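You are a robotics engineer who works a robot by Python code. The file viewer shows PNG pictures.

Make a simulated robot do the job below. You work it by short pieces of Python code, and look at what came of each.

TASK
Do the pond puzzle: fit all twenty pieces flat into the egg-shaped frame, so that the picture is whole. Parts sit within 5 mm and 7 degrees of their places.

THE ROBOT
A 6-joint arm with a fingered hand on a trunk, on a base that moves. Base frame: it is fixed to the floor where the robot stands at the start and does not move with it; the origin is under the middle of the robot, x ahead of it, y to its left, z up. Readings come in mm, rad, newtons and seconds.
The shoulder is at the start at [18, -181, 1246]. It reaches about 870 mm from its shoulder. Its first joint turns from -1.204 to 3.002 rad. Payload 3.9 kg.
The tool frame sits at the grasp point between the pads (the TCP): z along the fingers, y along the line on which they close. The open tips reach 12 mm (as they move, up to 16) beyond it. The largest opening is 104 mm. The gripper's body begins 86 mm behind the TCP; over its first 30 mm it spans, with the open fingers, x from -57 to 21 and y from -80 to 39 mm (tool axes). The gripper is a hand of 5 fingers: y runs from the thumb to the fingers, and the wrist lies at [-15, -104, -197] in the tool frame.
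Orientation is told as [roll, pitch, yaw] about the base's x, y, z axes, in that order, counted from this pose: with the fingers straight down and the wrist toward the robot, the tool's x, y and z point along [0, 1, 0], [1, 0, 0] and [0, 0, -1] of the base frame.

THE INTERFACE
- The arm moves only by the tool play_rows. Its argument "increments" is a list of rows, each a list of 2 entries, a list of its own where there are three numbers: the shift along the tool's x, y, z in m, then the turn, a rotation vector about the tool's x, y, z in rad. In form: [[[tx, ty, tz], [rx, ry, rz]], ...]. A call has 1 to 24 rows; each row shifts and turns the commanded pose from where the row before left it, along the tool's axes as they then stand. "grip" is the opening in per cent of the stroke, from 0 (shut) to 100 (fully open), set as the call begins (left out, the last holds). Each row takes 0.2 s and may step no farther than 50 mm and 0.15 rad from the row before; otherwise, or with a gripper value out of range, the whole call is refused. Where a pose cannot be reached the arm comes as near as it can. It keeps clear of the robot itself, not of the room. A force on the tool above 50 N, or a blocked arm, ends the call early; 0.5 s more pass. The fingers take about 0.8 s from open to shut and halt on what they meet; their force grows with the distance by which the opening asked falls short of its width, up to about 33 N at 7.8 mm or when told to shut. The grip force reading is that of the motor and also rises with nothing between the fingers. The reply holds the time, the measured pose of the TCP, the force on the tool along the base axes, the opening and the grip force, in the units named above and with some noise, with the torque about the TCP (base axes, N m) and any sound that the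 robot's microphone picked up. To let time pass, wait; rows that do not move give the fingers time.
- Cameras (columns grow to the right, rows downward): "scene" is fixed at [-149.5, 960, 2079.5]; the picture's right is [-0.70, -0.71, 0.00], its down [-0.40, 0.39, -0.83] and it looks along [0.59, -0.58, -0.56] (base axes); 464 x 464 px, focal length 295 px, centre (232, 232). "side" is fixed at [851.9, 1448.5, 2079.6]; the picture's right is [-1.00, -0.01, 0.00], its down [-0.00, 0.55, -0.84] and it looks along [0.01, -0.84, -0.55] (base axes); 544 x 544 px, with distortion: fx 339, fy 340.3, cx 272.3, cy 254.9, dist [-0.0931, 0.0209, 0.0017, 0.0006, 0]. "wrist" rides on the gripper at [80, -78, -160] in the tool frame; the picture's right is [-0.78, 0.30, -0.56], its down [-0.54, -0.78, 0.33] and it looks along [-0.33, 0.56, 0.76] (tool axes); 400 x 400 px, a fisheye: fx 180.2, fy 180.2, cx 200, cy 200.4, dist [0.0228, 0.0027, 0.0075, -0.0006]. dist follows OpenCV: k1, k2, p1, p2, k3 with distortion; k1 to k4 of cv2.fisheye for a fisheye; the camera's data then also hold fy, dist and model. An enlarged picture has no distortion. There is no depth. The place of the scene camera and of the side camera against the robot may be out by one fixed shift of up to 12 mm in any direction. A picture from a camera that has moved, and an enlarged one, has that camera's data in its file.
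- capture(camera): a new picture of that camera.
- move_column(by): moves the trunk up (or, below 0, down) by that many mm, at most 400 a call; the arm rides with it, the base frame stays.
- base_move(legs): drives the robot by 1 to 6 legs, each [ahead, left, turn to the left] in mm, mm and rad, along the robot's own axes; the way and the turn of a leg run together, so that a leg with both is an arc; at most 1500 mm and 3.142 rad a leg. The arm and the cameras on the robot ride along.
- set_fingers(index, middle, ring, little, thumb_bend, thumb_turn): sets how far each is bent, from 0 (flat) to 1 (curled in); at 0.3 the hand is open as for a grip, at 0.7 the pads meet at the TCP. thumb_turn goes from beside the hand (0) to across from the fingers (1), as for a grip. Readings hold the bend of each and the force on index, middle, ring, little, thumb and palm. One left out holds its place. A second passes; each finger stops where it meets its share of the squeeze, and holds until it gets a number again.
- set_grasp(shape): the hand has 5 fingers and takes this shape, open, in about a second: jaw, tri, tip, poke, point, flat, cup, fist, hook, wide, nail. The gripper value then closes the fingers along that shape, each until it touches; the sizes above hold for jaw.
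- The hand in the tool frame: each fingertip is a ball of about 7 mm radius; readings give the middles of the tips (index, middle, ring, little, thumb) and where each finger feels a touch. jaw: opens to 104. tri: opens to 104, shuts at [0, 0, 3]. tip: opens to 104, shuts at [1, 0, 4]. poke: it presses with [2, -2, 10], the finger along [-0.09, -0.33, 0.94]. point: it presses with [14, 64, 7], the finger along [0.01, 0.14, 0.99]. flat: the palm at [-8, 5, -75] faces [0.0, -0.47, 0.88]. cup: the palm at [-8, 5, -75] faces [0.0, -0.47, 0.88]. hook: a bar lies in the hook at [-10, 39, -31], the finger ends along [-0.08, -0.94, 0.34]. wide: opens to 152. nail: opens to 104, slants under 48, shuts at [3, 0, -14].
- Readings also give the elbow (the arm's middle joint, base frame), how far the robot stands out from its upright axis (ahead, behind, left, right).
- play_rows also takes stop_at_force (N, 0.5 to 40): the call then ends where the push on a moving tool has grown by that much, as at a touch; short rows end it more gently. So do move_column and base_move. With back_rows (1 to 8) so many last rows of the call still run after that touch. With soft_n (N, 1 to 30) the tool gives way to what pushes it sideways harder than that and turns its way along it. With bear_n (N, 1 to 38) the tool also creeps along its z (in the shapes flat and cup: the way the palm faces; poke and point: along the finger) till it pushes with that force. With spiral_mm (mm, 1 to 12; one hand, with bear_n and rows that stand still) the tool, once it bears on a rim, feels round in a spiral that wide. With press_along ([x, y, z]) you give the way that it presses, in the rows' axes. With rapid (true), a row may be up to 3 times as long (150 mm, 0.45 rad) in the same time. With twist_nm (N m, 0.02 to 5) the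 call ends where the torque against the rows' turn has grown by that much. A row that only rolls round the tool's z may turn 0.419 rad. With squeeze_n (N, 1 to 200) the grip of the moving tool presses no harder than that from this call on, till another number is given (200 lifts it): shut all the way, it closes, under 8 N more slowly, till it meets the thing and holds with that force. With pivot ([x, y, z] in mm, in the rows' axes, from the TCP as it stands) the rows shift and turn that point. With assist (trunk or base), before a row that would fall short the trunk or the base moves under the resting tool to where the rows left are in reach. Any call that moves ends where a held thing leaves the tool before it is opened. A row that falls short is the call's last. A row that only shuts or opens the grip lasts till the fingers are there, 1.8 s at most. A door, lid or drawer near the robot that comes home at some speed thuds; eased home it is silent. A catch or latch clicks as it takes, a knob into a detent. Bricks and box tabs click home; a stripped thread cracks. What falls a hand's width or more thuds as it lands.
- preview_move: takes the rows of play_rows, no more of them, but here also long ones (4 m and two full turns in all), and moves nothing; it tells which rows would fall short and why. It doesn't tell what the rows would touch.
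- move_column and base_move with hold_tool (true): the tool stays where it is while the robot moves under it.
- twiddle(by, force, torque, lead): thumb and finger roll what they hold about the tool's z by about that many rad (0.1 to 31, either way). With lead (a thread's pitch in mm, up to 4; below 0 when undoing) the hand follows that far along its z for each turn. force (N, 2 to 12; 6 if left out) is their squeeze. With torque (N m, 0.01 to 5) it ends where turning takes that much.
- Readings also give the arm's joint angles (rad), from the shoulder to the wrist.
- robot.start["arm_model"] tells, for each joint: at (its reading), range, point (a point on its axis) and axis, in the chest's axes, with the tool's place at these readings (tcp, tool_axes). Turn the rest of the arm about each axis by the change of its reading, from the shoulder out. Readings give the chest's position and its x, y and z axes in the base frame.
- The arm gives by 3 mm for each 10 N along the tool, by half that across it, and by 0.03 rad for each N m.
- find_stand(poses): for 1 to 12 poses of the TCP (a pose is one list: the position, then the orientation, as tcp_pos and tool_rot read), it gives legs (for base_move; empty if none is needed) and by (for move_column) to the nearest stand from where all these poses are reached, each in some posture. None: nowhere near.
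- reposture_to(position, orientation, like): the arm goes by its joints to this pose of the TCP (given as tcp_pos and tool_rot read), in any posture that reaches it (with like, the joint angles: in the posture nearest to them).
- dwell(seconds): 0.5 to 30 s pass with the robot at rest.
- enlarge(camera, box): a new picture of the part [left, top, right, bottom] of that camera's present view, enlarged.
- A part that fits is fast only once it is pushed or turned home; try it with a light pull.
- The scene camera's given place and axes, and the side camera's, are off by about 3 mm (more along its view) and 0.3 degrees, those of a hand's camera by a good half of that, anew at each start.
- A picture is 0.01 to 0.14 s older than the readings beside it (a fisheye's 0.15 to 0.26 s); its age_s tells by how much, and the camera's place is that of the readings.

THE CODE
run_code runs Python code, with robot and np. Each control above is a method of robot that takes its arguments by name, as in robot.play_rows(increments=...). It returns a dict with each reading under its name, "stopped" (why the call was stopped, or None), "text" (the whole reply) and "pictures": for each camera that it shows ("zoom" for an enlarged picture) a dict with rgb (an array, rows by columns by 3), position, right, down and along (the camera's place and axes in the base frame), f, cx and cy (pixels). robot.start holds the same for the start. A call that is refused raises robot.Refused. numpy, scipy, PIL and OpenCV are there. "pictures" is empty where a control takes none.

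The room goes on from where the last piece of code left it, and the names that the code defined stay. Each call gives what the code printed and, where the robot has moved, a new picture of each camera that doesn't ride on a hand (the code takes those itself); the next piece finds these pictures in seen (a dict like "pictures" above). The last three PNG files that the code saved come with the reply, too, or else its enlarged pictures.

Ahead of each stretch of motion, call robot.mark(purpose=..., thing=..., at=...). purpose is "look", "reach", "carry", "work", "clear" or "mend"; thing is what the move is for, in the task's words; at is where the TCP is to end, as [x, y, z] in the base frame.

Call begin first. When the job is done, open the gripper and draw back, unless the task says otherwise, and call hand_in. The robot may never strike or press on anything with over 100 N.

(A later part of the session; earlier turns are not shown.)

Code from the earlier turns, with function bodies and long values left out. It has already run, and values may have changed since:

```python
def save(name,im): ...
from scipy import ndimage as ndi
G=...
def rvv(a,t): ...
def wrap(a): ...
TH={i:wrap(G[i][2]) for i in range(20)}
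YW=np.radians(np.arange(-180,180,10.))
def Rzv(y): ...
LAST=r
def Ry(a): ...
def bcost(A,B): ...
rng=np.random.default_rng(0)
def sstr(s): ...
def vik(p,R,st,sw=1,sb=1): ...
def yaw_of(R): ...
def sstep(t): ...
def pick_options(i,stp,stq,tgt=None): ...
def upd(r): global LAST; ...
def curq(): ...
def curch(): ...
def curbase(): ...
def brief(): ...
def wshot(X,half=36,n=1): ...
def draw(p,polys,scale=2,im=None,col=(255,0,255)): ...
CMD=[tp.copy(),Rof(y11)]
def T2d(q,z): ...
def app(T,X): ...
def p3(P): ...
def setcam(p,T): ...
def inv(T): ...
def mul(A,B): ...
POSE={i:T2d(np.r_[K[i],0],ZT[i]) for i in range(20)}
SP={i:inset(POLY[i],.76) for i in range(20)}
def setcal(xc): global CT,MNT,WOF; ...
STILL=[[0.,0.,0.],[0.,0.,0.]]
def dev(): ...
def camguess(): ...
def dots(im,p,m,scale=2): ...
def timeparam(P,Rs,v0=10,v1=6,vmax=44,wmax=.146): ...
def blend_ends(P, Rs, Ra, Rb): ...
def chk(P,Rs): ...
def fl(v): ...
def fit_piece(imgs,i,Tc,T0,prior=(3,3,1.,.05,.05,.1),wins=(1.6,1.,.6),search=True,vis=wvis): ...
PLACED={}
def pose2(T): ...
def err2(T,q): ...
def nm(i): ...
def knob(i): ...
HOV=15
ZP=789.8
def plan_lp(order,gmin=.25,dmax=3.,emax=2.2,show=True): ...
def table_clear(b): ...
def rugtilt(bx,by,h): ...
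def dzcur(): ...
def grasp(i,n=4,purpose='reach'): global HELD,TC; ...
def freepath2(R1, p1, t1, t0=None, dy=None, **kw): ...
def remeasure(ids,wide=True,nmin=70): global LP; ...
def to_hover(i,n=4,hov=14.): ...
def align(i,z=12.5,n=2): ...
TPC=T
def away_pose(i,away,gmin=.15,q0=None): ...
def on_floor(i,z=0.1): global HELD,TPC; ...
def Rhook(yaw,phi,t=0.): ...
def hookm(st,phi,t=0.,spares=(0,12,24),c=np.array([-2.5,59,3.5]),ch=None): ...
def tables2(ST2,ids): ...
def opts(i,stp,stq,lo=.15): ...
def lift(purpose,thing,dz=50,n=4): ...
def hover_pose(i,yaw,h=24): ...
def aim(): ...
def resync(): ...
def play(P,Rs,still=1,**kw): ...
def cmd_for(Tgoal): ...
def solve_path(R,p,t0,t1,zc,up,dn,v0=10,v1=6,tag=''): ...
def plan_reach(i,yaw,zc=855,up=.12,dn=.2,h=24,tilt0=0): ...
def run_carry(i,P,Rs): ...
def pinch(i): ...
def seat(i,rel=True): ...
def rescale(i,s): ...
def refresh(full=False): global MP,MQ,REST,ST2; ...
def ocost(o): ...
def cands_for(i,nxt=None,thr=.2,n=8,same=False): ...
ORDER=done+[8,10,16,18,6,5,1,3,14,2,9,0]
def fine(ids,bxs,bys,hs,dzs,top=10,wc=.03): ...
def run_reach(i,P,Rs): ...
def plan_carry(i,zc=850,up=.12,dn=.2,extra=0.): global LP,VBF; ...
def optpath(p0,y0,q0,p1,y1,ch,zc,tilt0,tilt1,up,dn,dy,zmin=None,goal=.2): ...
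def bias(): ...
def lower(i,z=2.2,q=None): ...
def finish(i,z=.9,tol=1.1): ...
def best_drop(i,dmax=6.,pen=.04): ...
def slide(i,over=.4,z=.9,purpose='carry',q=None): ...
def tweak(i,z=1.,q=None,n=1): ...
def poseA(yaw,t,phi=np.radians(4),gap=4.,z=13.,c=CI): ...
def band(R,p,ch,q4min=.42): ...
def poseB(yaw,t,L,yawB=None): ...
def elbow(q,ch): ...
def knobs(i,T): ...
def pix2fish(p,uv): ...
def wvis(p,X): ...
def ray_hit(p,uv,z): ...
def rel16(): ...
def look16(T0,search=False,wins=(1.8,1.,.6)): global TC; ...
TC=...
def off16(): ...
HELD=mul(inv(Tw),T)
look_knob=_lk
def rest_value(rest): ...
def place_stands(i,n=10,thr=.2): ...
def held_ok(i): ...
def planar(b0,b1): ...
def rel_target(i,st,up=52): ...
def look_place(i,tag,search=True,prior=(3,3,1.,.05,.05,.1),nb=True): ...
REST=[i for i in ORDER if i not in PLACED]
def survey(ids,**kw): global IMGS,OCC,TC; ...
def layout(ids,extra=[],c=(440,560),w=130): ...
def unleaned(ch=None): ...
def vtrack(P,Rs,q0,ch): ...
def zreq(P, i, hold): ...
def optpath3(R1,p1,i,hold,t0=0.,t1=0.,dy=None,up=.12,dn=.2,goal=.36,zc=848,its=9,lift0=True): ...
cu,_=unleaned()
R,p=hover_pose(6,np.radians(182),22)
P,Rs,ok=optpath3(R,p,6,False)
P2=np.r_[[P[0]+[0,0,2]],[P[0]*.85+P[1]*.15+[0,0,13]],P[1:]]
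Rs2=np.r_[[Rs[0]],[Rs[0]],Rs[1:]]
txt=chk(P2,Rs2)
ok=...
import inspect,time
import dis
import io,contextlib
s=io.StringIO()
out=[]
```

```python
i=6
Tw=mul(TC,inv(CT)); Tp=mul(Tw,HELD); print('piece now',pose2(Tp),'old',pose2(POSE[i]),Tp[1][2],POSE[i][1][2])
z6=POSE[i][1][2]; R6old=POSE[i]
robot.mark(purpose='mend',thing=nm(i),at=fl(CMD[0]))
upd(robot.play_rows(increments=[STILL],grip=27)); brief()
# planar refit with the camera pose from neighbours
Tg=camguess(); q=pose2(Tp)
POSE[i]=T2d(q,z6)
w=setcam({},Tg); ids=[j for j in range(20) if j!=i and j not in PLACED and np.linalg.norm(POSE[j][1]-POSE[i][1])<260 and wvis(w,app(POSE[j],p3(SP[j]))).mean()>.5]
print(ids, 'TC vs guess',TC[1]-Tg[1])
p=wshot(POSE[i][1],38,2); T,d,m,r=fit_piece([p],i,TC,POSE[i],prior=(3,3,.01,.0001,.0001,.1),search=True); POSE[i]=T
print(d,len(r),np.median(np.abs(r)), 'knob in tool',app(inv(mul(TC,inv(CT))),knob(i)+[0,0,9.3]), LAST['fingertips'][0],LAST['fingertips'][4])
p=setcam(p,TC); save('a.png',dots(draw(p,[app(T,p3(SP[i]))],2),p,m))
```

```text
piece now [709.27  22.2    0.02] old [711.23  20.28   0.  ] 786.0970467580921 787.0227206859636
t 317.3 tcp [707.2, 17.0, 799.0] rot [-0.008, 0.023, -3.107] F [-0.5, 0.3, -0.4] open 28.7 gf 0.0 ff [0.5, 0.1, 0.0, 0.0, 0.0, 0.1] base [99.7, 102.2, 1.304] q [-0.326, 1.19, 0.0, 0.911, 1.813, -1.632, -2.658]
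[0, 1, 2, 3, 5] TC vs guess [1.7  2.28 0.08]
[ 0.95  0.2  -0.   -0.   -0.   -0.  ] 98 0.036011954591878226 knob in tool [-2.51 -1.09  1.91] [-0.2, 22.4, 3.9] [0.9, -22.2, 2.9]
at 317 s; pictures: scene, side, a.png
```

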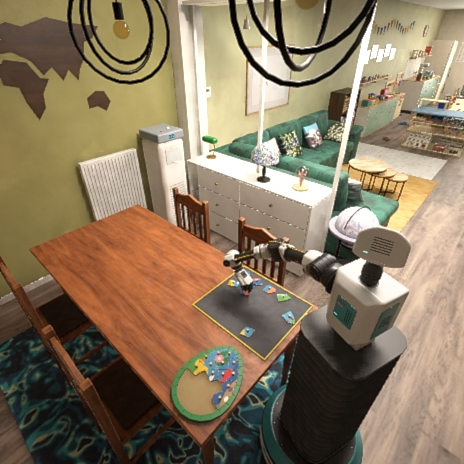

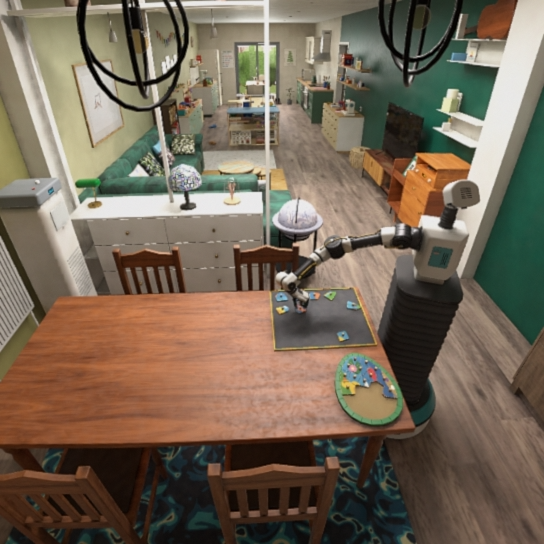

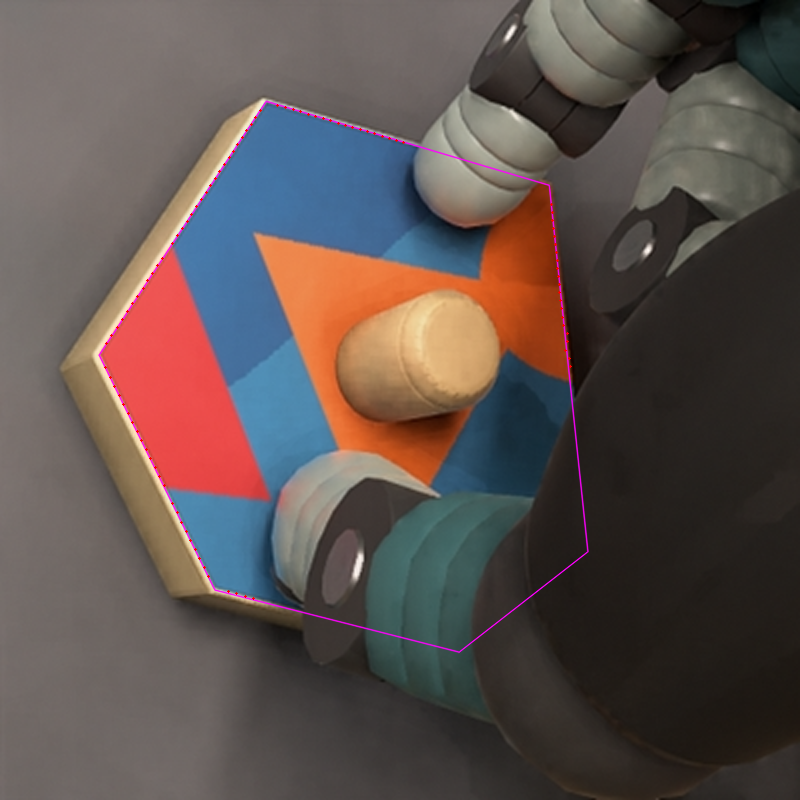

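```python
k,p,ob=look_knob(6); print(k)
ok=grasp(6,n=2,purpose='mend'); print(ok); pinch(6); print(LAST['finger forces'])
```

```text
[-2.47 -0.84 11.24]
   before closing: knob off the pinch (across, along, down) [ 0.99 -0.83 -0.41] tips [ 0.  21.2  4.1] [  0.9 -22.2   2.9]
t 320.6 tcp [707.6, 20.2, 799.2] rot [-0.007, 0.025, -3.107] F [-0.4, 0.1, -0.6] open 8.3 gf 6.0 ff [5.8, 0.1, 0.1, 0.1, 5.8, 0.0] base [99.7, 102.2, 1.304] q [-0.326, 1.192, 0.0, 0.922, 1.817, -1.63, -2.648]
tips [1.3, 9.9, 4.1] [0.5, -13.2, 3.1] touch [[0.7, 5.1, 4.2], None, None, None, [1.0, -8.6, 3.2]]
   in hand: moved [-1.13 -0.22  0.17] [-0.05 -0.6   5.08] 125 0.004 knob at pinch height [ 1.36 -0.6   2.88]
True
   knob in pinch [ 1.36 -0.6   2.88] tips mid [ 0.9  -1.65  3.6 ] open 8.3 dev [-1.46  0.13 -0.56]
[5.8, 0.1, 0.1, 0.1, 5.8, 0.0]
at 321 s; pictures: scene, side, b.png
```

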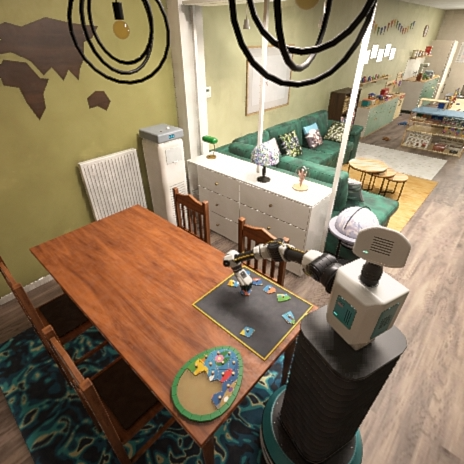

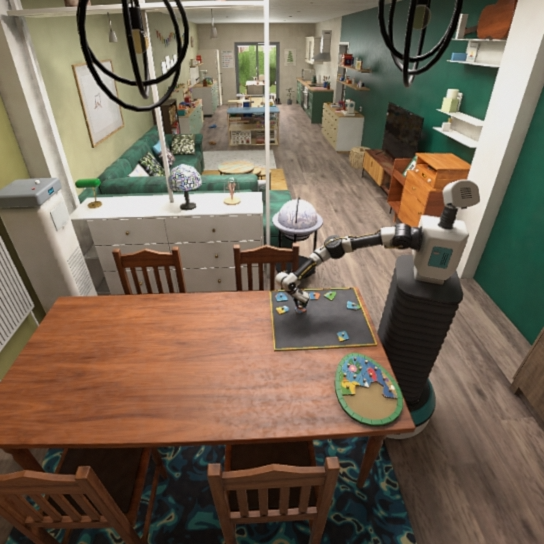

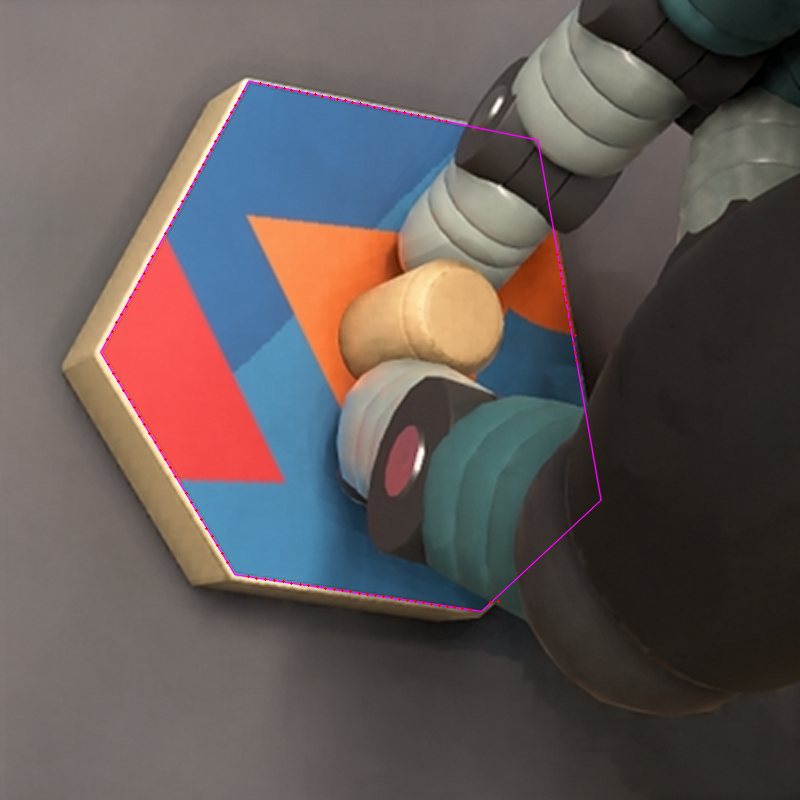

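```python
VBF=bias(); LP=plan_lp(ORDER); QD=best_drop(6,dmax=4)
R,p=mul(T2d(QD,ZP+HOV+4),inv(HELD)); p=p-VBF
print('target',p,np.degrees(yaw_of(R)),vik(p,R,curch()))
P,Rs,ok=optpath3(R,p,6,True); print(ok)
for a,b in zip(P,Rs): print(a.round(0),round(np.degrees(yaw_of(b))))
```

```text
clearances {6: 1.51, 5: 1.98, 1: 1.48, 3: 1.26, 14: 2.0, 2: 1.18, 9: 1.28, 0: 0.8} slack 0.0
drop [2.41 2.64 0.35] {8: 3.7, 10: 3.19, 16: 1.56, 18: 1.56}
target [404.95 536.35 821.19] 135.12645300633707 (array([ 0.42,  0.16,  0.  ,  1.44,  0.72, -1.53, -1.01]), array([0.48, 1.34, 0.16, 1.33, 9.  ]))
path margin [0.28 0.36 0.18 1.33] turn -47 rows 20 len 625.0 q [ 0.42  0.17  0.    1.44  0.74 -1.52 -1.01] every row is in reach
True
[709.  20. 814.] -178
[707.  39. 822.] -179
[701.  70. 824.] 179
[689. 108. 824.] 178
[672. 147. 824.] 176
[651. 185. 824.] 175
[628. 222. 825.] 173
[604. 257. 828.] 171
[580. 293. 833.] 168
[556. 328. 840.] 165
[531. 363. 843.] 161
[507. 399. 844.] 156
[483. 435. 844.] 151
[460. 468. 843.] 146
[440. 495. 843.] 142
[423. 516. 843.] 138
[410. 531. 842.] 136
[405. 536. 834.] 135
[405. 536. 827.] 135
[405. 536. 821.] 135
at 321 s; pictures: scene, side
```

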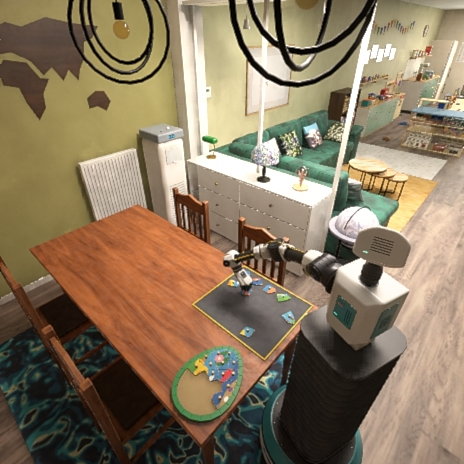

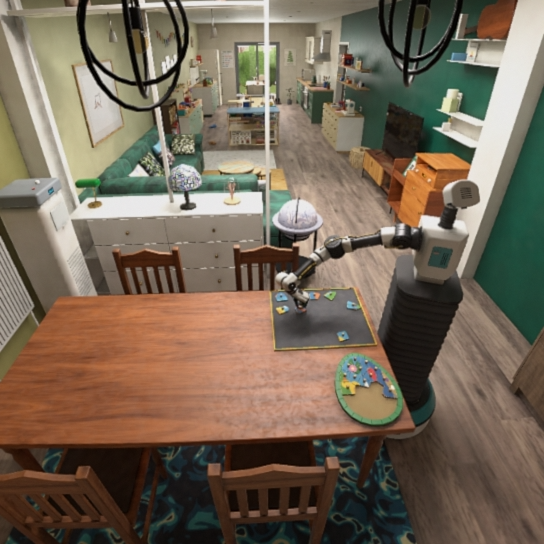

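```python
ok=run_carry(6,P,Rs); print(ok)
```

```text
t 325.4 tcp [405.4, 533.9, 821.0] rot [-0.01, 0.012, 2.359] F [0.3, 0.4, 0.6] open 7.5 gf 5.9 ff [6.1, 0.0, 0.0, 0.0, 5.8, 0.0] base [99.7, 102.2, 1.304] q [0.401, 0.168, 0.0, 1.47, 0.724, -1.525, -1.004]
dev [ 0.45 -2.45 -0.19  3.24 -0.18  0.68]
[hover] cam fit [ 0.41 -0.23  0.28] [63, 402, 177] 0.038 | vis-cmd [ 2.27 -0.58 -0.54] [-1.2  0.3 -3.9] F [0.3, 0.4, 0.6] ff 6.1 5.8
   neighbours moved  11:unseen 7:unseen 12:unseen 15:unseen 4:[-0.12 -0.15 -0.21](194,0.06) 13:[-0.12 -0.07  0.  ](168,0.08) 19:[-0.21 -0.33  0.12](174,0.09) 17:none 8:[-0.06  0.09 -0.08](190,0.07) 10:[-0.05 -0.11  0.07](169,0.01) 16:[ 0.33 -0.19 -0.16](143,0.05) 18:[-0.56  0.35  0.41](142,0.02)
   slip [-0.19 -0.14 -0.35] [ 0.24 -1.12 -7.63] 127 6 0.019 | z 18.3 tilt [-1.11 -0.1 ] vs drop [ 1.84 -3.03 -8.05] vs fin [ 3.71 -0.83 -8.05] gaps {8: 0.49, 10: -1.37, 16: 1.05, 18: -4.05}
   knob in pinch [ 1.75 -0.45  3.23] tips mid [ 1.15 -1.75  3.8 ] open 7.5 dev [ 0.45 -2.45 -0.19]
True
at 325 s; pictures: scene, side, a.png
```

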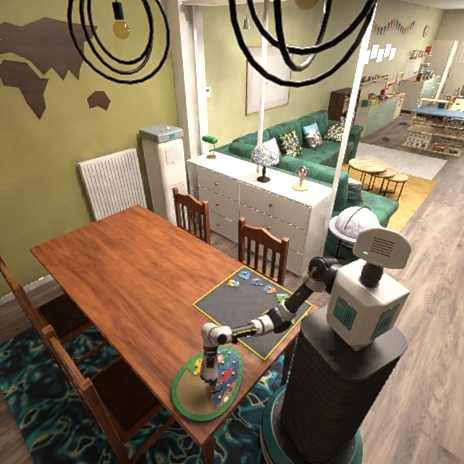

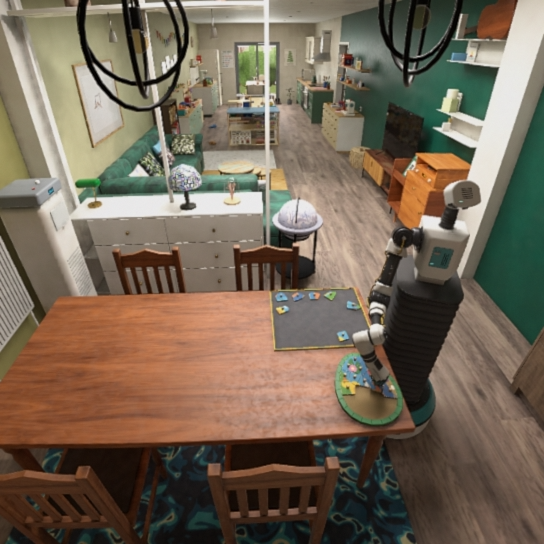

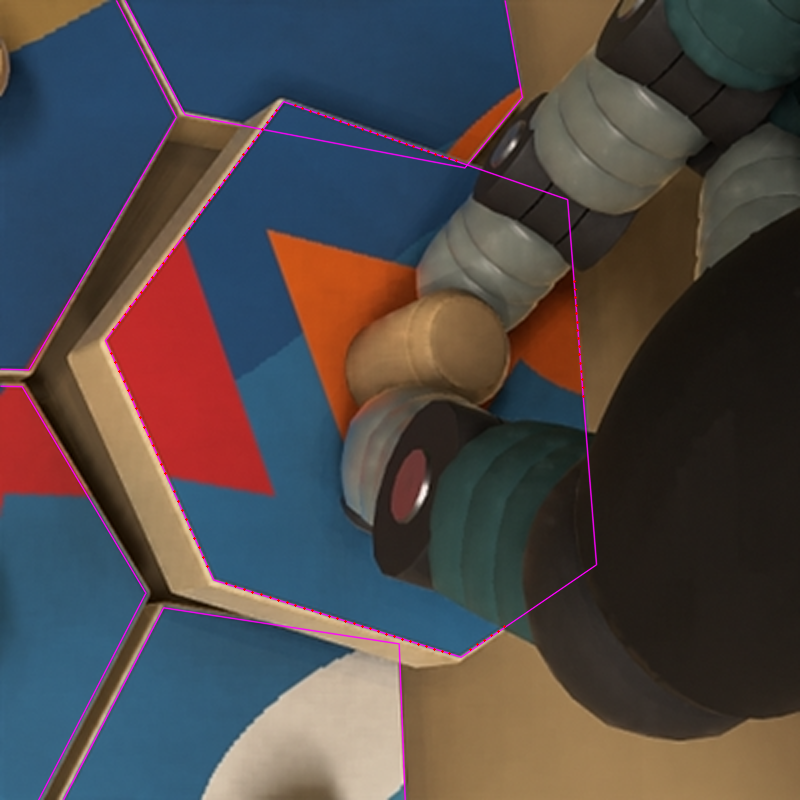

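```python
QD=best_drop(6,dmax=4); LP[6]['drop']=QD
r=align(6,z=13,n=3); print(err2(TPC,QD))
```

```text
drop [ 2.23  3.06 -0.  ] {8: 3.95, 10: 3.72, 16: 1.13, 18: 1.15}
[aligned] cam fit [ 1.06 -0.09 -0.61] [113, 373, 175] 0.029 | vis-cmd [ 2.8  -0.31 -0.14] [ -5.6  -0.2 -13.8] F [0.5, 0.1, 0.0] ff 5.9 5.9
   slip [0.24 0.01 0.36] [-0.53 -0.56  0.97] 125 6 0.016 | z 13.76 tilt [-0.58  0.77] vs drop [0.76 0.24 0.4 ] vs fin [2.99 3.29 0.4 ] gaps {8: 4.56, 10: 3.61, 16: 1.61, 18: 0.45}
   knob in pinch [ 1.59 -0.51  2.88] open 7.7 [1.3, 9.9, 4.1] [1.0, -13.4, 3.5] [[1.8, 4.9, 3.6], None, None, None, [2.2, -7.0, 2.8]]
[0.76 0.24 0.4 ]
at 326 s; pictures: scene, side, a.png
```

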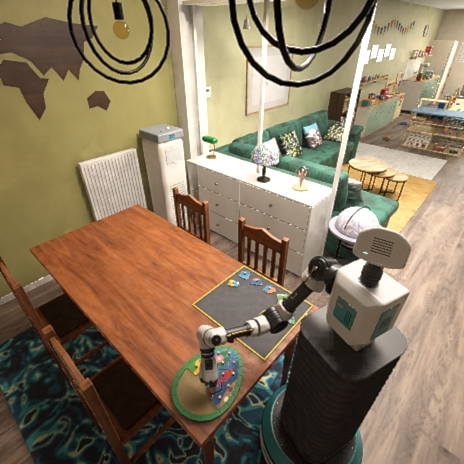

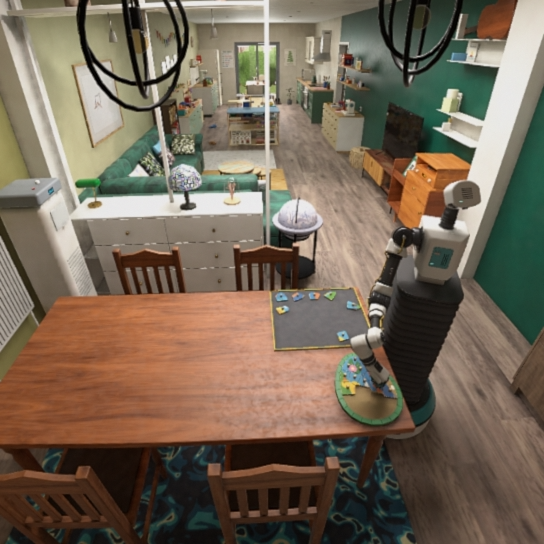

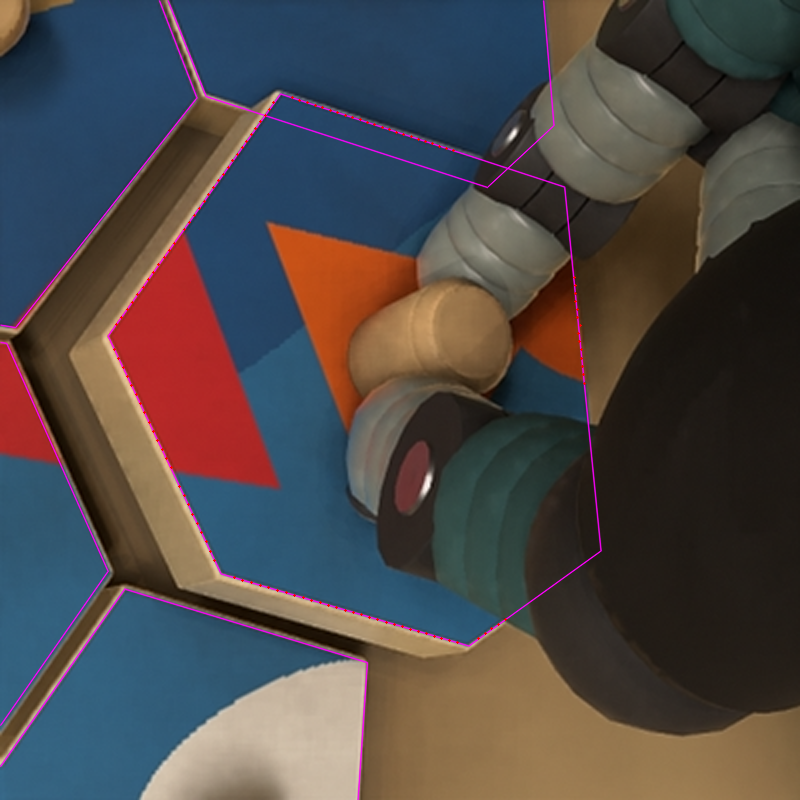

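```python
r=lower(6,z=2.4,q=QD+[.15,0,0]); pinch(6); print(err2(TPC,QD))
```

```text
[down] cam fit [ 0.49 -1.69  0.17] [68, 316, 122] 0.031 | vis-cmd [2.89 1.11 0.49] [-5.3 -5.5 -5.8] F [-0.5, -0.4, -0.6] ff 5.9 5.9
   neighbours moved  8:[-0.    0.02  0.01](190,0.08) 10:[0.03 0.03 0.01](168,0.02) 16:[ 0.14  0.02 -0.15](128,0.05) 18:[-0.03 -0.01  0.05](166,0.03)
   slip [-0.09 -0.01 -0.04] [-0.19  0.32  0.12] 125 6 0.01 | z 2.99 tilt [0.   0.16] vs drop [0.58 2.39 0.72] vs fin [2.39 4.59 0.72] gaps {8: 4.88, 10: 4.79, 16: 0.44, 18: 1.39}
   knob in pinch [ 1.59 -0.46  2.92] tips mid [ 1.15 -1.75  3.8 ] open 7.7 dev [0.97 0.68 0.98]
[0.23 1.4  0.57]
at 328 s; pictures: scene, side, a.png
```

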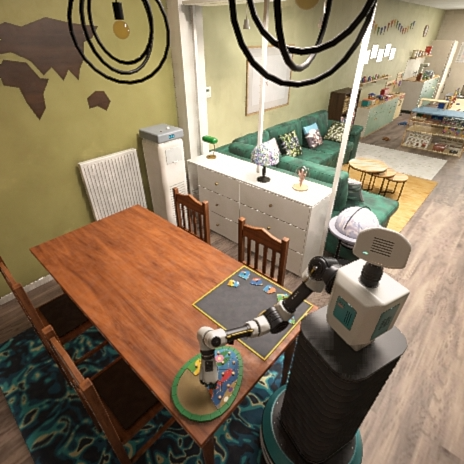

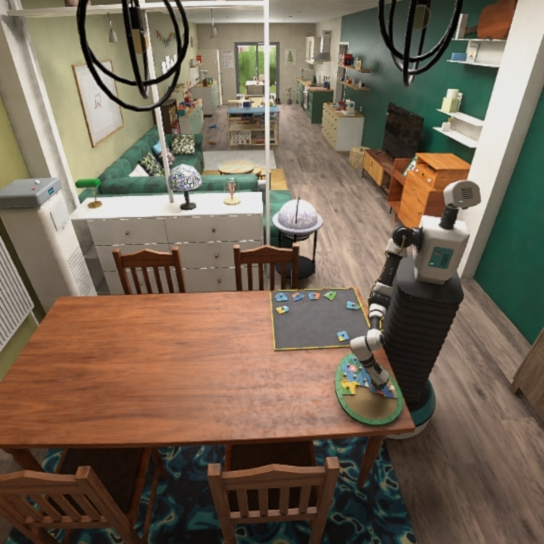

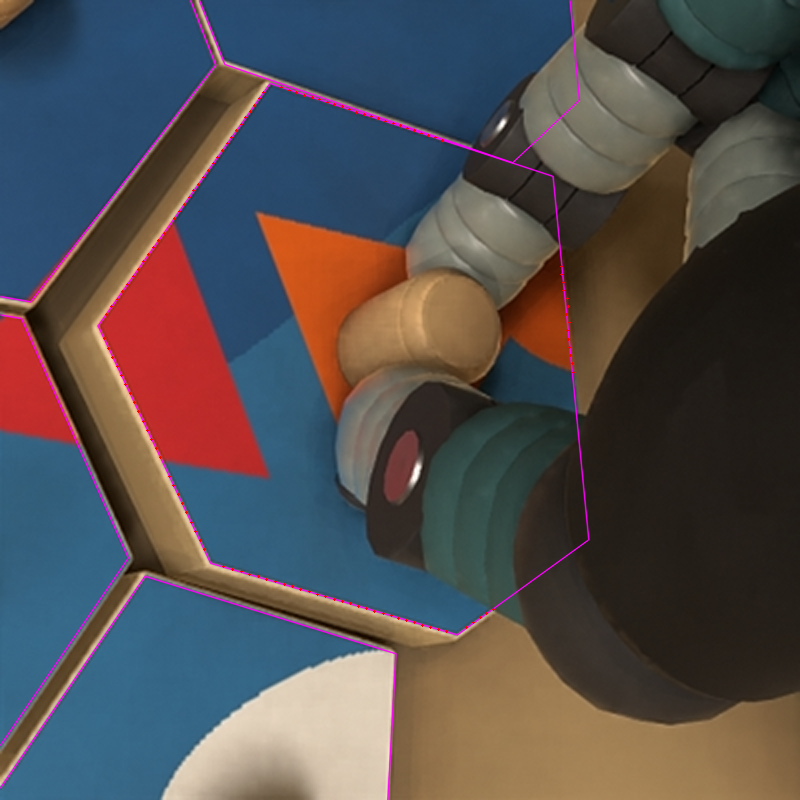

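```python
print(finish(6,z=.8))
```

```text
STOPPED: stopped in row 4: the force on the tool changed by as much as was asked; the commanded pose now lies on the row's line, as far along as the tool got
[slid] cam fit [ 0.56 -0.78  0.15] [51, 233, 93] 0.029 | vis-cmd [ 0.98  1.52 -0.23] [-3.8 -0.6 -4.1] F [0.3, 0.8, -0.8] ff 6.0 5.7
   neighbours moved  8:[-0.   -0.12  0.03](189,0.03) 10:[ 0.03 -0.02  0.02](169,0.02) 16:[-0.07  0.27 -0.08](121,0.05) 18:[ 0.04  0.02 -0.01](166,0.03)
   slip [ 0.52 -0.15  0.01] [ 0.24 -0.56  0.84] 126 6 0.009 | z 1.01 tilt [-0.01 -0.47] vs drop [-1.19 -1.4   0.85] vs fin [0.74 0.8  0.85] gaps {8: 1.07, 10: 1.67, 16: 0.28, 18: 1.29}
   knob in pinch [ 1.48 -0.92  2.9 ] tips mid [ 0.35 -2.5   3.4 ] open 7.8 dev [-1.04  0.1   0.25]
[open] cam fit [ 0.56 -0.74  0.11] [69, 316, 124] 0.037 | vis-cmd [ 1.47  1.47 -0.  ] [-3.2 -2.1 -4.3] F [-0.3, 0.0, -0.6] ff 0.1 0.1
   neighbours moved  8:[-0.   -0.01 -0.  ](189,0.03) 10:[-0.06 -0.   -0.01](168,0.02) 16:none 18:[-0.13 -0.07  0.05](151,0.03)
   slip [-0.28 -0.14  0.08] [-0.01 -0.23  0.28] 109 5 0.01 | z 0.31 tilt [-0.31 -0.03] vs drop [-0.91 -1.57  1.12] vs fin [0.98 0.63 1.12] gaps {8: 1.05, 10: 1.33, 16: 0.46, 18: 0.86}
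placed 6 vs nominal [0.26 0.84 1.59] {8: 1.1, 10: 1.47, 16: 0.34, 18: 0.95}
True
at 331 s; pictures: scene, side, a.png
```

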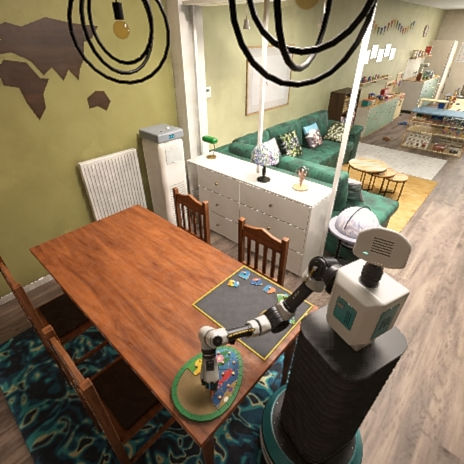

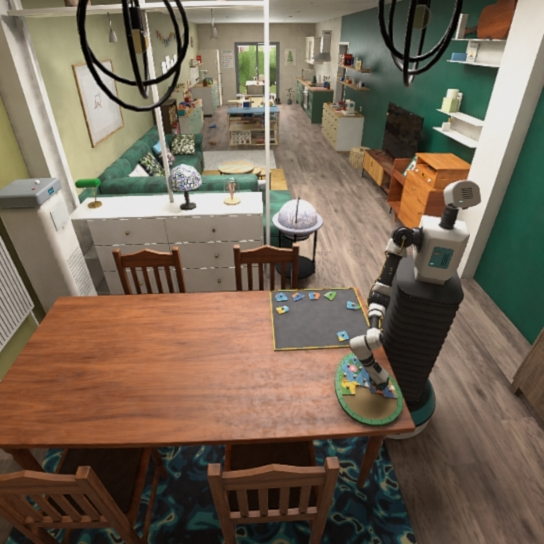

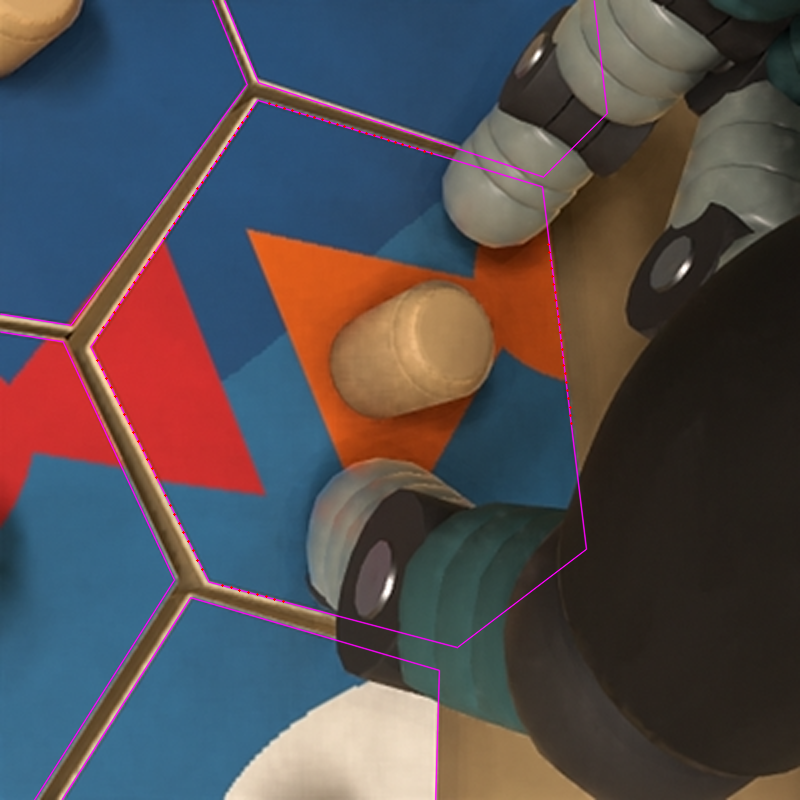

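```python
LP=plan_lp(ORDER); refresh()
```

```text
clearances {5: 1.23, 1: 1.6, 3: 1.26, 14: 2.0, 2: 1.1, 9: 1.38, 0: 0.69} slack 0.0
5 (  90  100  58   26) ( -68  100  58   26) 0.22 60 -37 0.19
1          =           (-154  200  58   26) 0.22 -30 23 0.54
3          =           ( -33  250  66   26) 0.24 -120 -130 0.46
14          =                    =           0.32 -180 -106 0.63
2 (  54  150  66   26)          =           0.21 150 0 0.0
9 (  54  150  66   85) ( 107  150  82   85) 0.2 -70 -168 0.0
0          =           ( 114  200  90   85) 0.21 -80 -102 0.0
at 331 s; pictures: none, as the robot has not moved
```

```python
print({i:(POSE[i][1][:2].round(),G[i][:2].round(),round(np.degrees(TH[i]))) for i in REST})
cands_for(5,thr=.15,n=12)
print('here',opts(5,curch(),curch(),lo=-.3))
layout([])
```

```text
{5: (array([809.,  26.]), array([468., 549.]), -37), 1: (array([718., -87.]), array([362., 617.]), 23), 3: (array([ 523., -100.]), array([526., 601.]), -130), 14: (array([502., 223.]), array([471., 599.]), -106), 2: (array([620., -94.]), array([415., 591.]), 0), 9: (array([407.,  -6.]), array([478., 653.]), -168), 0: (array([816., -81.]), array([414., 654.]), -102)}
13.34 (  90  100  58   26) ( -68  100  58   26) 0.22 60 rug 136 -23
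13.35 (  55   50  58   26) ( -68  100  58   26) 0.23 50 rug 98 -23
13.49 (  87  100  50   26) ( -68  100  58   26) 0.25 60 rug 129 -23
13.49 (  88  100  50   26) ( -68  100  58   26) 0.25 60 rug 130 -23
13.52 (  58    0  58   26) ( -68  100  58   26) 0.23 50 rug 98 -23
13.66 (  93  100  65   26) ( -68  100  58   26) 0.16 70 rug 138 -23
13.67 (  63    0  66   26) ( -68  100  58   26) 0.21 60 rug 101 -23
13.68 (  84  150  50   26) ( -68  100  58   26) 0.23 50 rug 129 -23
13.68 (  85  150  50   26) ( -68  100  58   26) 0.23 50 rug 130 -23
13.7 (  87  150  58   26) ( -68  100  58   26) 0.17 60 rug 136 -23
13.71 (  55   50  58   26) ( -23  100  66   26) 0.32 40 rug 98 21
13.75 (  52  100  58   26) ( -27  150  65   26) 0.31 10 rug 98 21
here []
at 331 s; pictures: a.png
```

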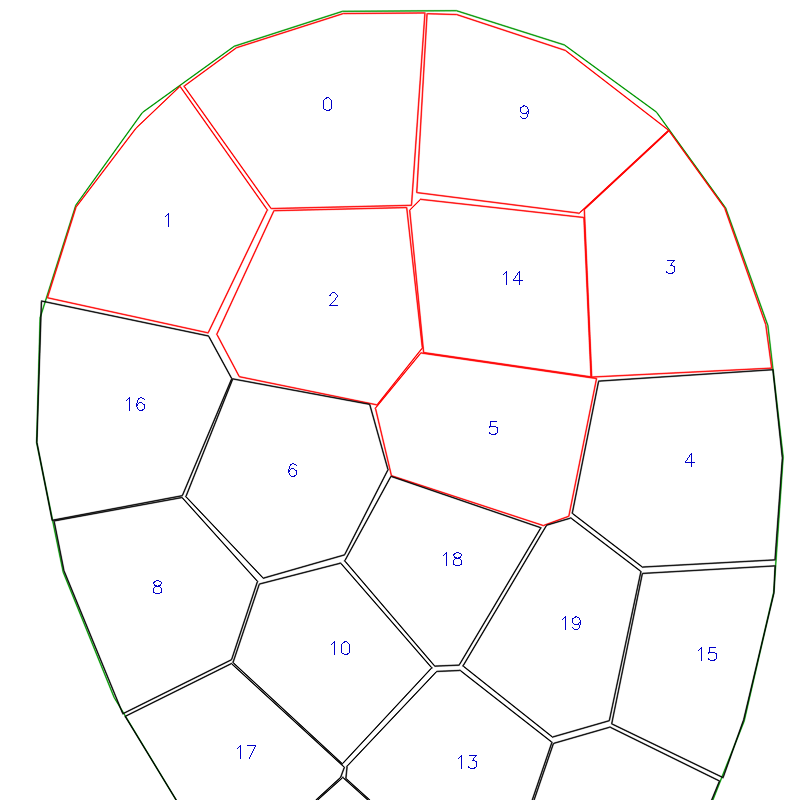

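```python
t0=time.time()
fine([5],np.arange(-60,121,30),np.arange(-50,201,50),[50,58,66,74,82],[-30,26,85],top=10)
print(time.time()-t0)
for st in [(52,100,58,26),(55,50,58,26),(90,100,58,26),(70,100,62,26)]:
    s=(st[0],st[1],np.radians(st[2]),st[3]); yw,mp,mq,qp,qq=pick_options(5,s,s)
    print(st,table_clear(s[:3]),rugtilt(*s[:3])[1]); print('  pick',[(int(round(np.degrees(y))),round(float(a),2)) for y,a in zip(yw,mp) if a>0.1]); print('  place',[(int(round(np.degrees(y))),round(float(a),2)) for y,a in zip(yw,mq) if a>0.1][::2])
```

```text
(  30  200  58   26) [0.18] [-20.] cost 1.6 rug 81
(   0  150  58  -30) [0.18] [0.] cost 2.4 rug 48
(  30  150  58   26) [0.14] [10.] cost 1.5 rug 78
(  60    0  66  -30) [0.16] [70.] cost 2.3 rug 98
(  30    0  66  -30) [0.16] [60.] cost 2.3 rug 68
(  30  100  58   26) [0.13] [30.] cost 1.5 rug 75
(   0  100  58  -30) [0.16] [30.] cost 2.4 rug 45
(  60  200  58   26) [0.13] [-20.] cost 1.6 rug 111
(  30  150  58  -30) [0.14] [-10.] cost 2.4 rug 78
(  60   50  66   26) [0.1] [60.] cost 1.3 rug 101
5.6262102127075195
(52, 100, 58, 26) (np.float64(70.37013296728475), np.float64(106.8401627748928)) 97.21028729251765
  pick [(-60, 0.18), (-55, 0.47), (-50, 0.59), (-45, 0.68), (-40, 0.72), (-35, 0.74), (-30, 0.74), (-25, 0.72), (-20, 0.69), (-15, 0.65), (-10, 0.61), (-5, 0.56), (0, 0.52), (5, 0.48), (10, 0.44), (15, 0.41), (20, 0.39), (25, 0.37), (30, 0.35), (35, 0.35), (40, 0.35), (45, 0.32), (50, 0.23)]
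  place [(135, 0.15), (145, 0.33), (155, 0.41)]
(55, 50, 58, 26) (np.float64(70.39538930826677), np.float64(83.42264957241508)) 97.21028729251765
  pick [(-55, 0.24), (-50, 0.46), (-45, 0.58), (-40, 0.67), (-35, 0.72), (-30, 0.76), (-25, 0.8), (-20, 0.79), (-15, 0.77), (-10, 0.74), (-5, 0.71), (0, 0.67), (5, 0.63), (10, 0.59), (15, 0.56), (20, 0.53), (25, 0.5), (30, 0.48), (35, 0.47), (40, 0.45), (45, 0.41), (50, 0.36), (55, 0.24)]
  place [(55, 0.11), (65, 0.12), (75, 0.13), (85, 0.1), (100, 0.12), (110, 0.19), (120, 0.27), (130, 0.3)]
(90, 100, 58, 26) (np.float64(32.43950121937323), np.float64(73.5589545775465)) 135.21028729251765
  pick [(-80, 0.35), (-75, 0.38), (-70, 0.4), (-65, 0.42), (-60, 0.45), (-55, 0.48), (-50, 0.52), (-45, 0.57), (-40, 0.61), (-35, 0.67), (-30, 0.73), (-25, 0.67), (-20, 0.62), (-15, 0.56), (-10, 0.51), (-5, 0.45), (0, 0.4), (5, 0.35), (10, 0.31), (15, 0.27), (20, 0.24), (25, 0.22), (30, 0.2), (35, 0.19), (40, 0.19), (45, 0.21), (50, 0.24), (55, 0.28), (60, 0.33), (65, 0.37), (70, 0.29)]
  place [(150, 0.13), (160, 0.32), (170, 0.37)]
(70, 100, 62, 26) (np.float64(54.27358078593099), np.float64(90.9697721489635)) 115.33465002430219
  pick [(-75, 0.14), (-70, 0.46), (-65, 0.47), (-60, 0.5), (-55, 0.54), (-50, 0.58), (-45, 0.62), (-40, 0.68), (-35, 0.65), (-30, 0.6), (-25, 0.55), (-20, 0.49), (-15, 0.44), (-10, 0.38), (-5, 0.33), (0, 0.28), (5, 0.23), (10, 0.2), (15, 0.17), (20, 0.15), (25, 0.13), (30, 0.12), (35, 0.11), (40, 0.12), (45, 0.16), (50, 0.21), (55, 0.25), (60, 0.27)]
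  place [(20, 0.12), (140, 0.12), (150, 0.28), (160, 0.45), (170, 0.46)]
at 331 s; pictures: none, as the robot has not moved
```

```python
for i in REST:
    yw,mp,mq,qp,qq=pick_options(i,curch(),curch())
    print(i,'  pick',[(int(round(np.degrees(y))),round(float(a),2)) for y,a in zip(yw,mp) if a>0.1][::2]); print('  place',[(int(round(np.degrees(y))),round(float(a),2)) for y,a in zip(yw,mq) if a>0.1][::2])
```

```text
5   pick [(-100, 0.13), (-90, 0.33), (-80, 0.41), (-70, 0.29)]
  place [(-180, 0.42), (-170, 0.35), (-160, 0.28), (0, 0.25), (10, 0.12), (135, 0.18), (145, 0.28), (155, 0.37), (165, 0.45), (175, 0.46)]
1   pick []
  place [(110, 0.17), (120, 0.34), (130, 0.43)]
3   pick []
  place [(-180, 0.11), (-170, 0.16), (-160, 0.24), (-150, 0.35), (-140, 0.47), (-130, 0.58), (-120, 0.66), (-110, 0.52), (130, 0.36), (140, 0.26), (150, 0.16), (160, 0.1)]
14   pick [(-180, 0.39), (-170, 0.36), (-160, 0.2), (-20, 0.13), (-10, 0.19), (0, 0.29), (10, 0.26), (20, 0.24), (30, 0.23), (40, 0.14), (170, 0.24)]
  place [(-165, 0.12), (-155, 0.25), (-145, 0.39), (-135, 0.53), (-125, 0.61), (-115, 0.46), (95, 0.26), (105, 0.14)]
2   pick []
  place [(-25, 0.17), (-15, 0.15), (125, 0.22), (135, 0.37), (145, 0.45), (155, 0.39)]
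9   pick []
  place [(-175, 0.29), (-165, 0.3), (-155, 0.22), (-145, 0.17), (-135, 0.18), (-125, 0.22), (-115, 0.3), (-105, 0.41), (-95, 0.51), (-85, 0.53)]
0   pick [(-95, 0.3), (-85, 0.17)]
  place [(-165, 0.11), (-155, 0.25), (-145, 0.41), (-135, 0.46), (110, 0.18), (120, 0.18)]
at 331 s; pictures: none, as the robot has not moved
```

```python
t0=time.time()
SS=np.array([(bx,by,np.radians(h),dz) for bx in np.arange(-180,121,30) for by in np.arange(-50,351,50) for h in (50,58,66,74,82,90) for dz in (26,85) if table_clear((bx,by,np.radians(h)))[0]>32 and table_clear((bx,by,np.radians(h)))[1]>55 and abs(rugtilt(bx,by,np.radians(h))[1])>22])
print(len(SS))
mp,mq=tables2(SS,REST); print(time.time()-t0)
```

```text
834
46.038487911224365
at 331 s; pictures: none, as the robot has not moved
```

```python
SF=SS.copy(); MPF,MQF=mp.copy(),mq.copy()
def dp(order,thr=.22,show=True,pen=4,goal=.34,held=None,first=None):
    b=curbase(); new=np.array([[b[0],b[1],b[2],z] for z in ({26.,85.}-{26. if abs(dzcur()-26)<15 else 85.})]+[[b[0],b[1],b[2],dzcur()]])
    a,c=tables2(new,order); S=np.r_[SF,new]; A=np.concatenate([MPF,a],1); B=np.concatenate([MQF,c],1); C=bcost(S,S).astype(np.float32)
    v=np.full(len(S),1e3); v[-1]=0; bp=[]
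    for i in order:
        M=v[:,None]+C; k0=M.argmin(0); vp=M.min(0)
        ia=np.where(A[i].max(1)>thr)[0]; ib=np.where(B[i].max(1)>thr)[0]
        m=np.minimum(A[i][ia][:,None],B[i][ib][None]); mm=m.max(2)
        T=np.where(mm>thr,vp[ia][:,None]+C[np.ix_(ia,ib)]+pen*np.clip(goal-mm,0,None),1e3)
        v=np.full(len(S),1e3); v[ib]=T.min(0); ka=np.zeros(len(S),int); ka[ib]=ia[T.argmin(0)]; bp.append((k0,ka))
    k=v.argmin(); tot=v[k]; out=[]
    for i,(k0,ka) in zip(order[::-1],bp[::-1]):
        a=ka[k]; m=np.minimum(A[i,a],B[i,k]); out.append((i,k0[a],a,k,m.max(),np.degrees(YW[m.argmax()]))); k=k0[a]
    if show:
        for i,k,a,b_,m,y in out[::-1]: print(i,sstr(S[a]) if a!=k else '         =          ',sstr(S[b_]) if a!=b_ else '         =          ',round(float(m),2),'yaw',round(y),round(np.degrees(wrap(np.radians(y)+G[i][2]))),'rug',round(rugtilt(*S[a][:3])[1]),round(rugtilt(*S[b_][:3])[1]))
        print('total',tot)
    return tot
dp(REST); dp(REST,thr=.17,pen=3); dp(REST,thr=.28)
```

```text
5 (  60  150  58   26) (   0  200  58   26) 0.23 yaw -10 -47 rug 108 51
1          =           (-120  200  66   26) 0.22 yaw -60 -37 rug 51 -70
3 (-120  200  66   85) (   0  300  66   85) 0.26 yaw -120 110 rug -70 56
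14          =                    =           0.34 yaw -170 84 rug 56 56
2 (   0  100  58   85) ( -90  150  58   85) 0.23 yaw 80 80 rug 45 -42
9          =           (  90  100  82   85) 0.26 yaw -150 42 rug -42 119
0          =           (  90  350  90   85) 0.26 yaw -70 -172 rug 119 120
total 15.284234523773193
5 ( 100  102  75   85) (  30  200  74   85) 0.18 yaw -20 -57 rug 138 75
1          =           (-120  250  74   85) 0.2 yaw -80 -57 rug 75 -72
3 ( -30  300  66   85)          =           0.2 yaw -130 100 rug 26 26
14          =                    =           0.33 yaw -180 74 rug 26 26
2 (  90  150  66   85)          =           0.2 yaw 140 140 rug 137 137
9 (  90  100  66   85) (  90  100  66   26) 0.18 yaw -130 62 rug 134 134
0          =           (  90  300  90   26) 0.35 yaw -80 178 rug 134 117
total 12.610362231731415
5 (  60   50  58   26) (  60   50  74   26) 0.31 yaw 30 -7 rug 102 96
1 (  60    0  58   26) (   0  100  66   26) 0.29 yaw 90 113 rug 99 44
3 (   0  100  66   85) (   0  150  74   85) 0.36 yaw 170 40 rug 44 42
14          =                    =           0.35 yaw -180 74 rug 42 42
2 (  60  100  58   85) (-120  300  58   85) 0.35 yaw 110 110 rug 105 -63
9          =           (-120  300  58   26) 0.3 yaw 150 -18 rug -63 -63
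0 (  90  100  66   26) (  90  300  90   26) 0.35 yaw -80 178 rug 134 117
total 16.146972179412842
at 331 s; pictures: none, as the robot has not moved
```

```python
done=[i for i in ORDER if i in PLACED]
for o in [(5,1,3,14,2,9,0),(5,3,14,1,2,9,0),(5,14,3,1,2,9,0),(1,5,3,14,2,9,0),(5,3,14,9,1,2,0),(5,3,14,2,1,9,0),(5,14,2,1,3,9,0),(5,3,14,2,1,0,9),(5,3,14,9,2,1,0),(5,1,2,3,14,9,0),(5,1,2,0,3,14,9),(5,1,2,0,14,3,9),(5,2,1,3,14,9,0),(3,5,14,1,2,9,0)]:
    print(o,round(dp(list(o),thr=.22,show=False),2),round(dp(list(o),thr=.18,show=False),2),end=' '); plan_lp(done+list(o))
LP=plan_lp(ORDER)
```

```text
(5, 1, 3, 14, 2, 9, 0) 15.28 13.66 clearances {5: 1.23, 1: 1.6, 3: 1.26, 14: 2.0, 2: 1.1, 9: 1.38, 0: 0.69} slack 0.0
(5, 3, 14, 1, 2, 9, 0) 14.44 13.47 clearances {5: 1.23, 3: 1.26, 14: 2.0, 1: 1.6, 2: 1.1, 9: 1.38, 0: 0.69} slack 0.0
(5, 14, 3, 1, 2, 9, 0) 14.13 13.41 clearances {5: 1.22, 14: 2.0, 3: 0.44, 1: 1.6, 2: 0.96, 9: 1.35, 0: 0.64} slack 0.0
(1, 5, 3, 14, 2, 9, 0) 14.55 13.68 clearances {1: 1.6, 5: 1.23, 3: 1.26, 14: 2.0, 2: 1.1, 9: 1.38, 0: 0.69} slack 0.0
(5, 3, 14, 9, 1, 2, 0) 14.31 12.78 clearances {5: 1.23, 3: 1.26, 14: 2.0, 9: 1.38, 1: 1.6, 2: 1.1, 0: 0.69} slack 0.0
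(5, 3, 14, 2, 1, 9, 0) 14.48 13.79 clearances {5: 1.23, 3: 1.26, 14: 2.0, 2: 1.87, 1: 1.03, 9: 1.38, 0: 0.69} slack 0.0
(5, 14, 2, 1, 3, 9, 0) 14.11 13.57 clearances {5: 1.22, 14: 2.0, 2: 1.7, 1: 0.88, 3: 0.44, 9: 1.35, 0: 0.63} slack 0.0
(5, 3, 14, 2, 1, 0, 9) 15.72 14.43 clearances {5: 1.23, 3: 1.26, 14: 2.0, 2: 1.87, 1: 0.99, 0: 0.69, 9: 1.16} slack 0.0
(5, 3, 14, 9, 2, 1, 0) 14.35 12.94 clearances {5: 1.23, 3: 1.26, 14: 2.0, 9: 1.38, 2: 1.87, 1: 1.03, 0: 0.69} slack 0.0
(5, 1, 2, 3, 14, 9, 0) 13.93 13.73 clearances {5: 1.23, 1: 1.6, 2: 1.65, 3: 1.26, 14: 1.2, 9: 1.37, 0: 0.53} slack 0.0
(5, 1, 2, 0, 3, 14, 9) 14.5 13.21 clearances {5: 1.22, 1: 1.51, 2: 1.47, 0: 0.59, 3: 1.29, 14: 0.79, 9: 1.19} slack 0.0
(5, 1, 2, 0, 14, 3, 9) 15.06 13.63 clearances {5: 1.22, 1: 1.57, 2: 1.5, 0: 0.55, 14: 1.36, 3: 0.8, 9: 1.02} slack 0.0
(5, 2, 1, 3, 14, 9, 0) 14.32 12.81 clearances {5: 1.22, 2: 2.0, 1: 0.74, 3: 1.32, 14: 0.8, 9: 1.35, 0: 0.61} slack 0.0
(3, 5, 14, 1, 2, 9, 0) 14.43 12.92 clearances {3: 2.0, 5: 0.66, 14: 2.0, 1: 1.6, 2: 0.95, 9: 1.33, 0: 0.64} slack 0.0
clearances {5: 1.23, 1: 1.6, 3: 1.26, 14: 2.0, 2: 1.1, 9: 1.38, 0: 0.69} slack 0.0
at 331 s; pictures: none, as the robot has not moved
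```

```python
for o in [(5,3,14,9,1,2,0),(5,1,2,3,14,9,0),(5,3,14,1,2,9,0)]:
    for thr in (.22,.18): dp(list(o),thr=thr); print()
```

```text
5 ( 100  102  75   85) (-120  350  58   85) 0.25 yaw -30 -67 rug 138 -60
3 (   0  350  58   85)          =           0.29 yaw -130 100 rug 60 60
14          =           (-120  300  58   85) 0.37 yaw 170 64 rug 60 -63
9          =           (-120  300  58   26) 0.3 yaw 150 -18 rug -63 -63
1 (  30   50  50   26) (  30   50  66   26) 0.26 yaw 70 93 rug 69 71
2          =           (  90  100  66   26) 0.23 yaw 140 140 rug 71 134
0          =           (  90  300  90   26) 0.35 yaw -80 178 rug 134 117
total 14.306927740573883

5 (  90  100  58   26) ( -90  100  58   26) 0.22 yaw 60 23 rug 135 -45
3          =           (-150  300  50   26) 0.26 yaw 150 20 rug -45 -96
14          =                    =           0.34 yaw 90 -16 rug -96 -96
9          =                    =           0.2 yaw -180 12 rug -96 -96
1 (  30   50  50   26) (  30   50  66   26) 0.26 yaw 70 93 rug 69 71
2          =           (  90  100  74   26) 0.26 yaw 150 150 rug 71 129
0          =           (  90  200  74   26) 0.2 yaw -90 168 rug 129 135
total 12.77960467338562

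5 (  60   50  58   26) (  30   50  66   26) 0.25 yaw 50 13 rug 102 71
1 (  30    0  58   26) (   0  100  58   26) 0.23 yaw 80 103 rug 69 45
2          =                    =           0.23 yaw 100 100 rug 45 45
3 (   0  100  58   85) (   0  150  74   85) 0.35 yaw 170 40 rug 45 42
14          =                    =           0.35 yaw -180 74 rug 42 42
9 (  30    0  74   85) (  90  100  82   85) 0.28 yaw -150 42 rug 63 119
0          =           (  90  350  90   85) 0.26 yaw -70 -172 rug 119 120
total 13.927362322807312

5 ( 100  102  75   85) (  30  200  74   85) 0.18 yaw -20 -57 rug 138 75
1          =           (-150  300  66   85) 0.25 yaw -80 -57 rug 75 -94
2 ( -90  300  58   85)          =           0.18 yaw -60 -60 rug -33 -33
3          =           ( -90  300  58   26) 0.26 yaw -120 110 rug -33 -33
14          =           (-120  200  50   26) 0.33 yaw 150 44 rug -33 -72
9          =           (  90  100  74   26) 0.22 yaw -170 22 rug -72 129
0          =           (  90  200  74   26) 0.2 yaw -90 168 rug 129 135
total 13.72654777765274

5 (  30   50  66   26) (   0  150  66   26) 0.27 yaw 0 -37 rug 71 47
3 (   0  150  66   85) (   0  150  74   85) 0.3 yaw 160 30 rug 47 42
14          =                    =           0.35 yaw -180 74 rug 42 42
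1          =           ( -90  200  74   85) 0.24 yaw -60 -37 rug 42 -45
2 (   0  100  58   85) ( -90  150  58   85) 0.23 yaw 80 80 rug 45 -42
9          =           (  90  100  82   85) 0.26 yaw -150 42 rug -42 119
0          =           (  90  350  90   85) 0.26 yaw -70 -172 rug 119 120
total 14.441506326198578

5 (  30   50  66   26) (   0  150  66   26) 0.27 yaw 0 -37 rug 71 47
3 (   0  150  66   85) (   0  150  74   85) 0.3 yaw 160 30 rug 47 42
14          =                    =           0.35 yaw -180 74 rug 42 42
1          =           (   0  150  74   26) 0.19 yaw -50 -27 rug 42 42
2 (  60  150  66   26)          =           0.2 yaw 150 150 rug 107 107
9 (  30  -50  66   26) (  90  100  74   26) 0.3 yaw -170 22 rug 65 129
0          =           (  90  200  74   26) 0.2 yaw -90 168 rug 129 135
total 13.46500825881958
at 331 s; pictures: none, as the robot has not moved
```

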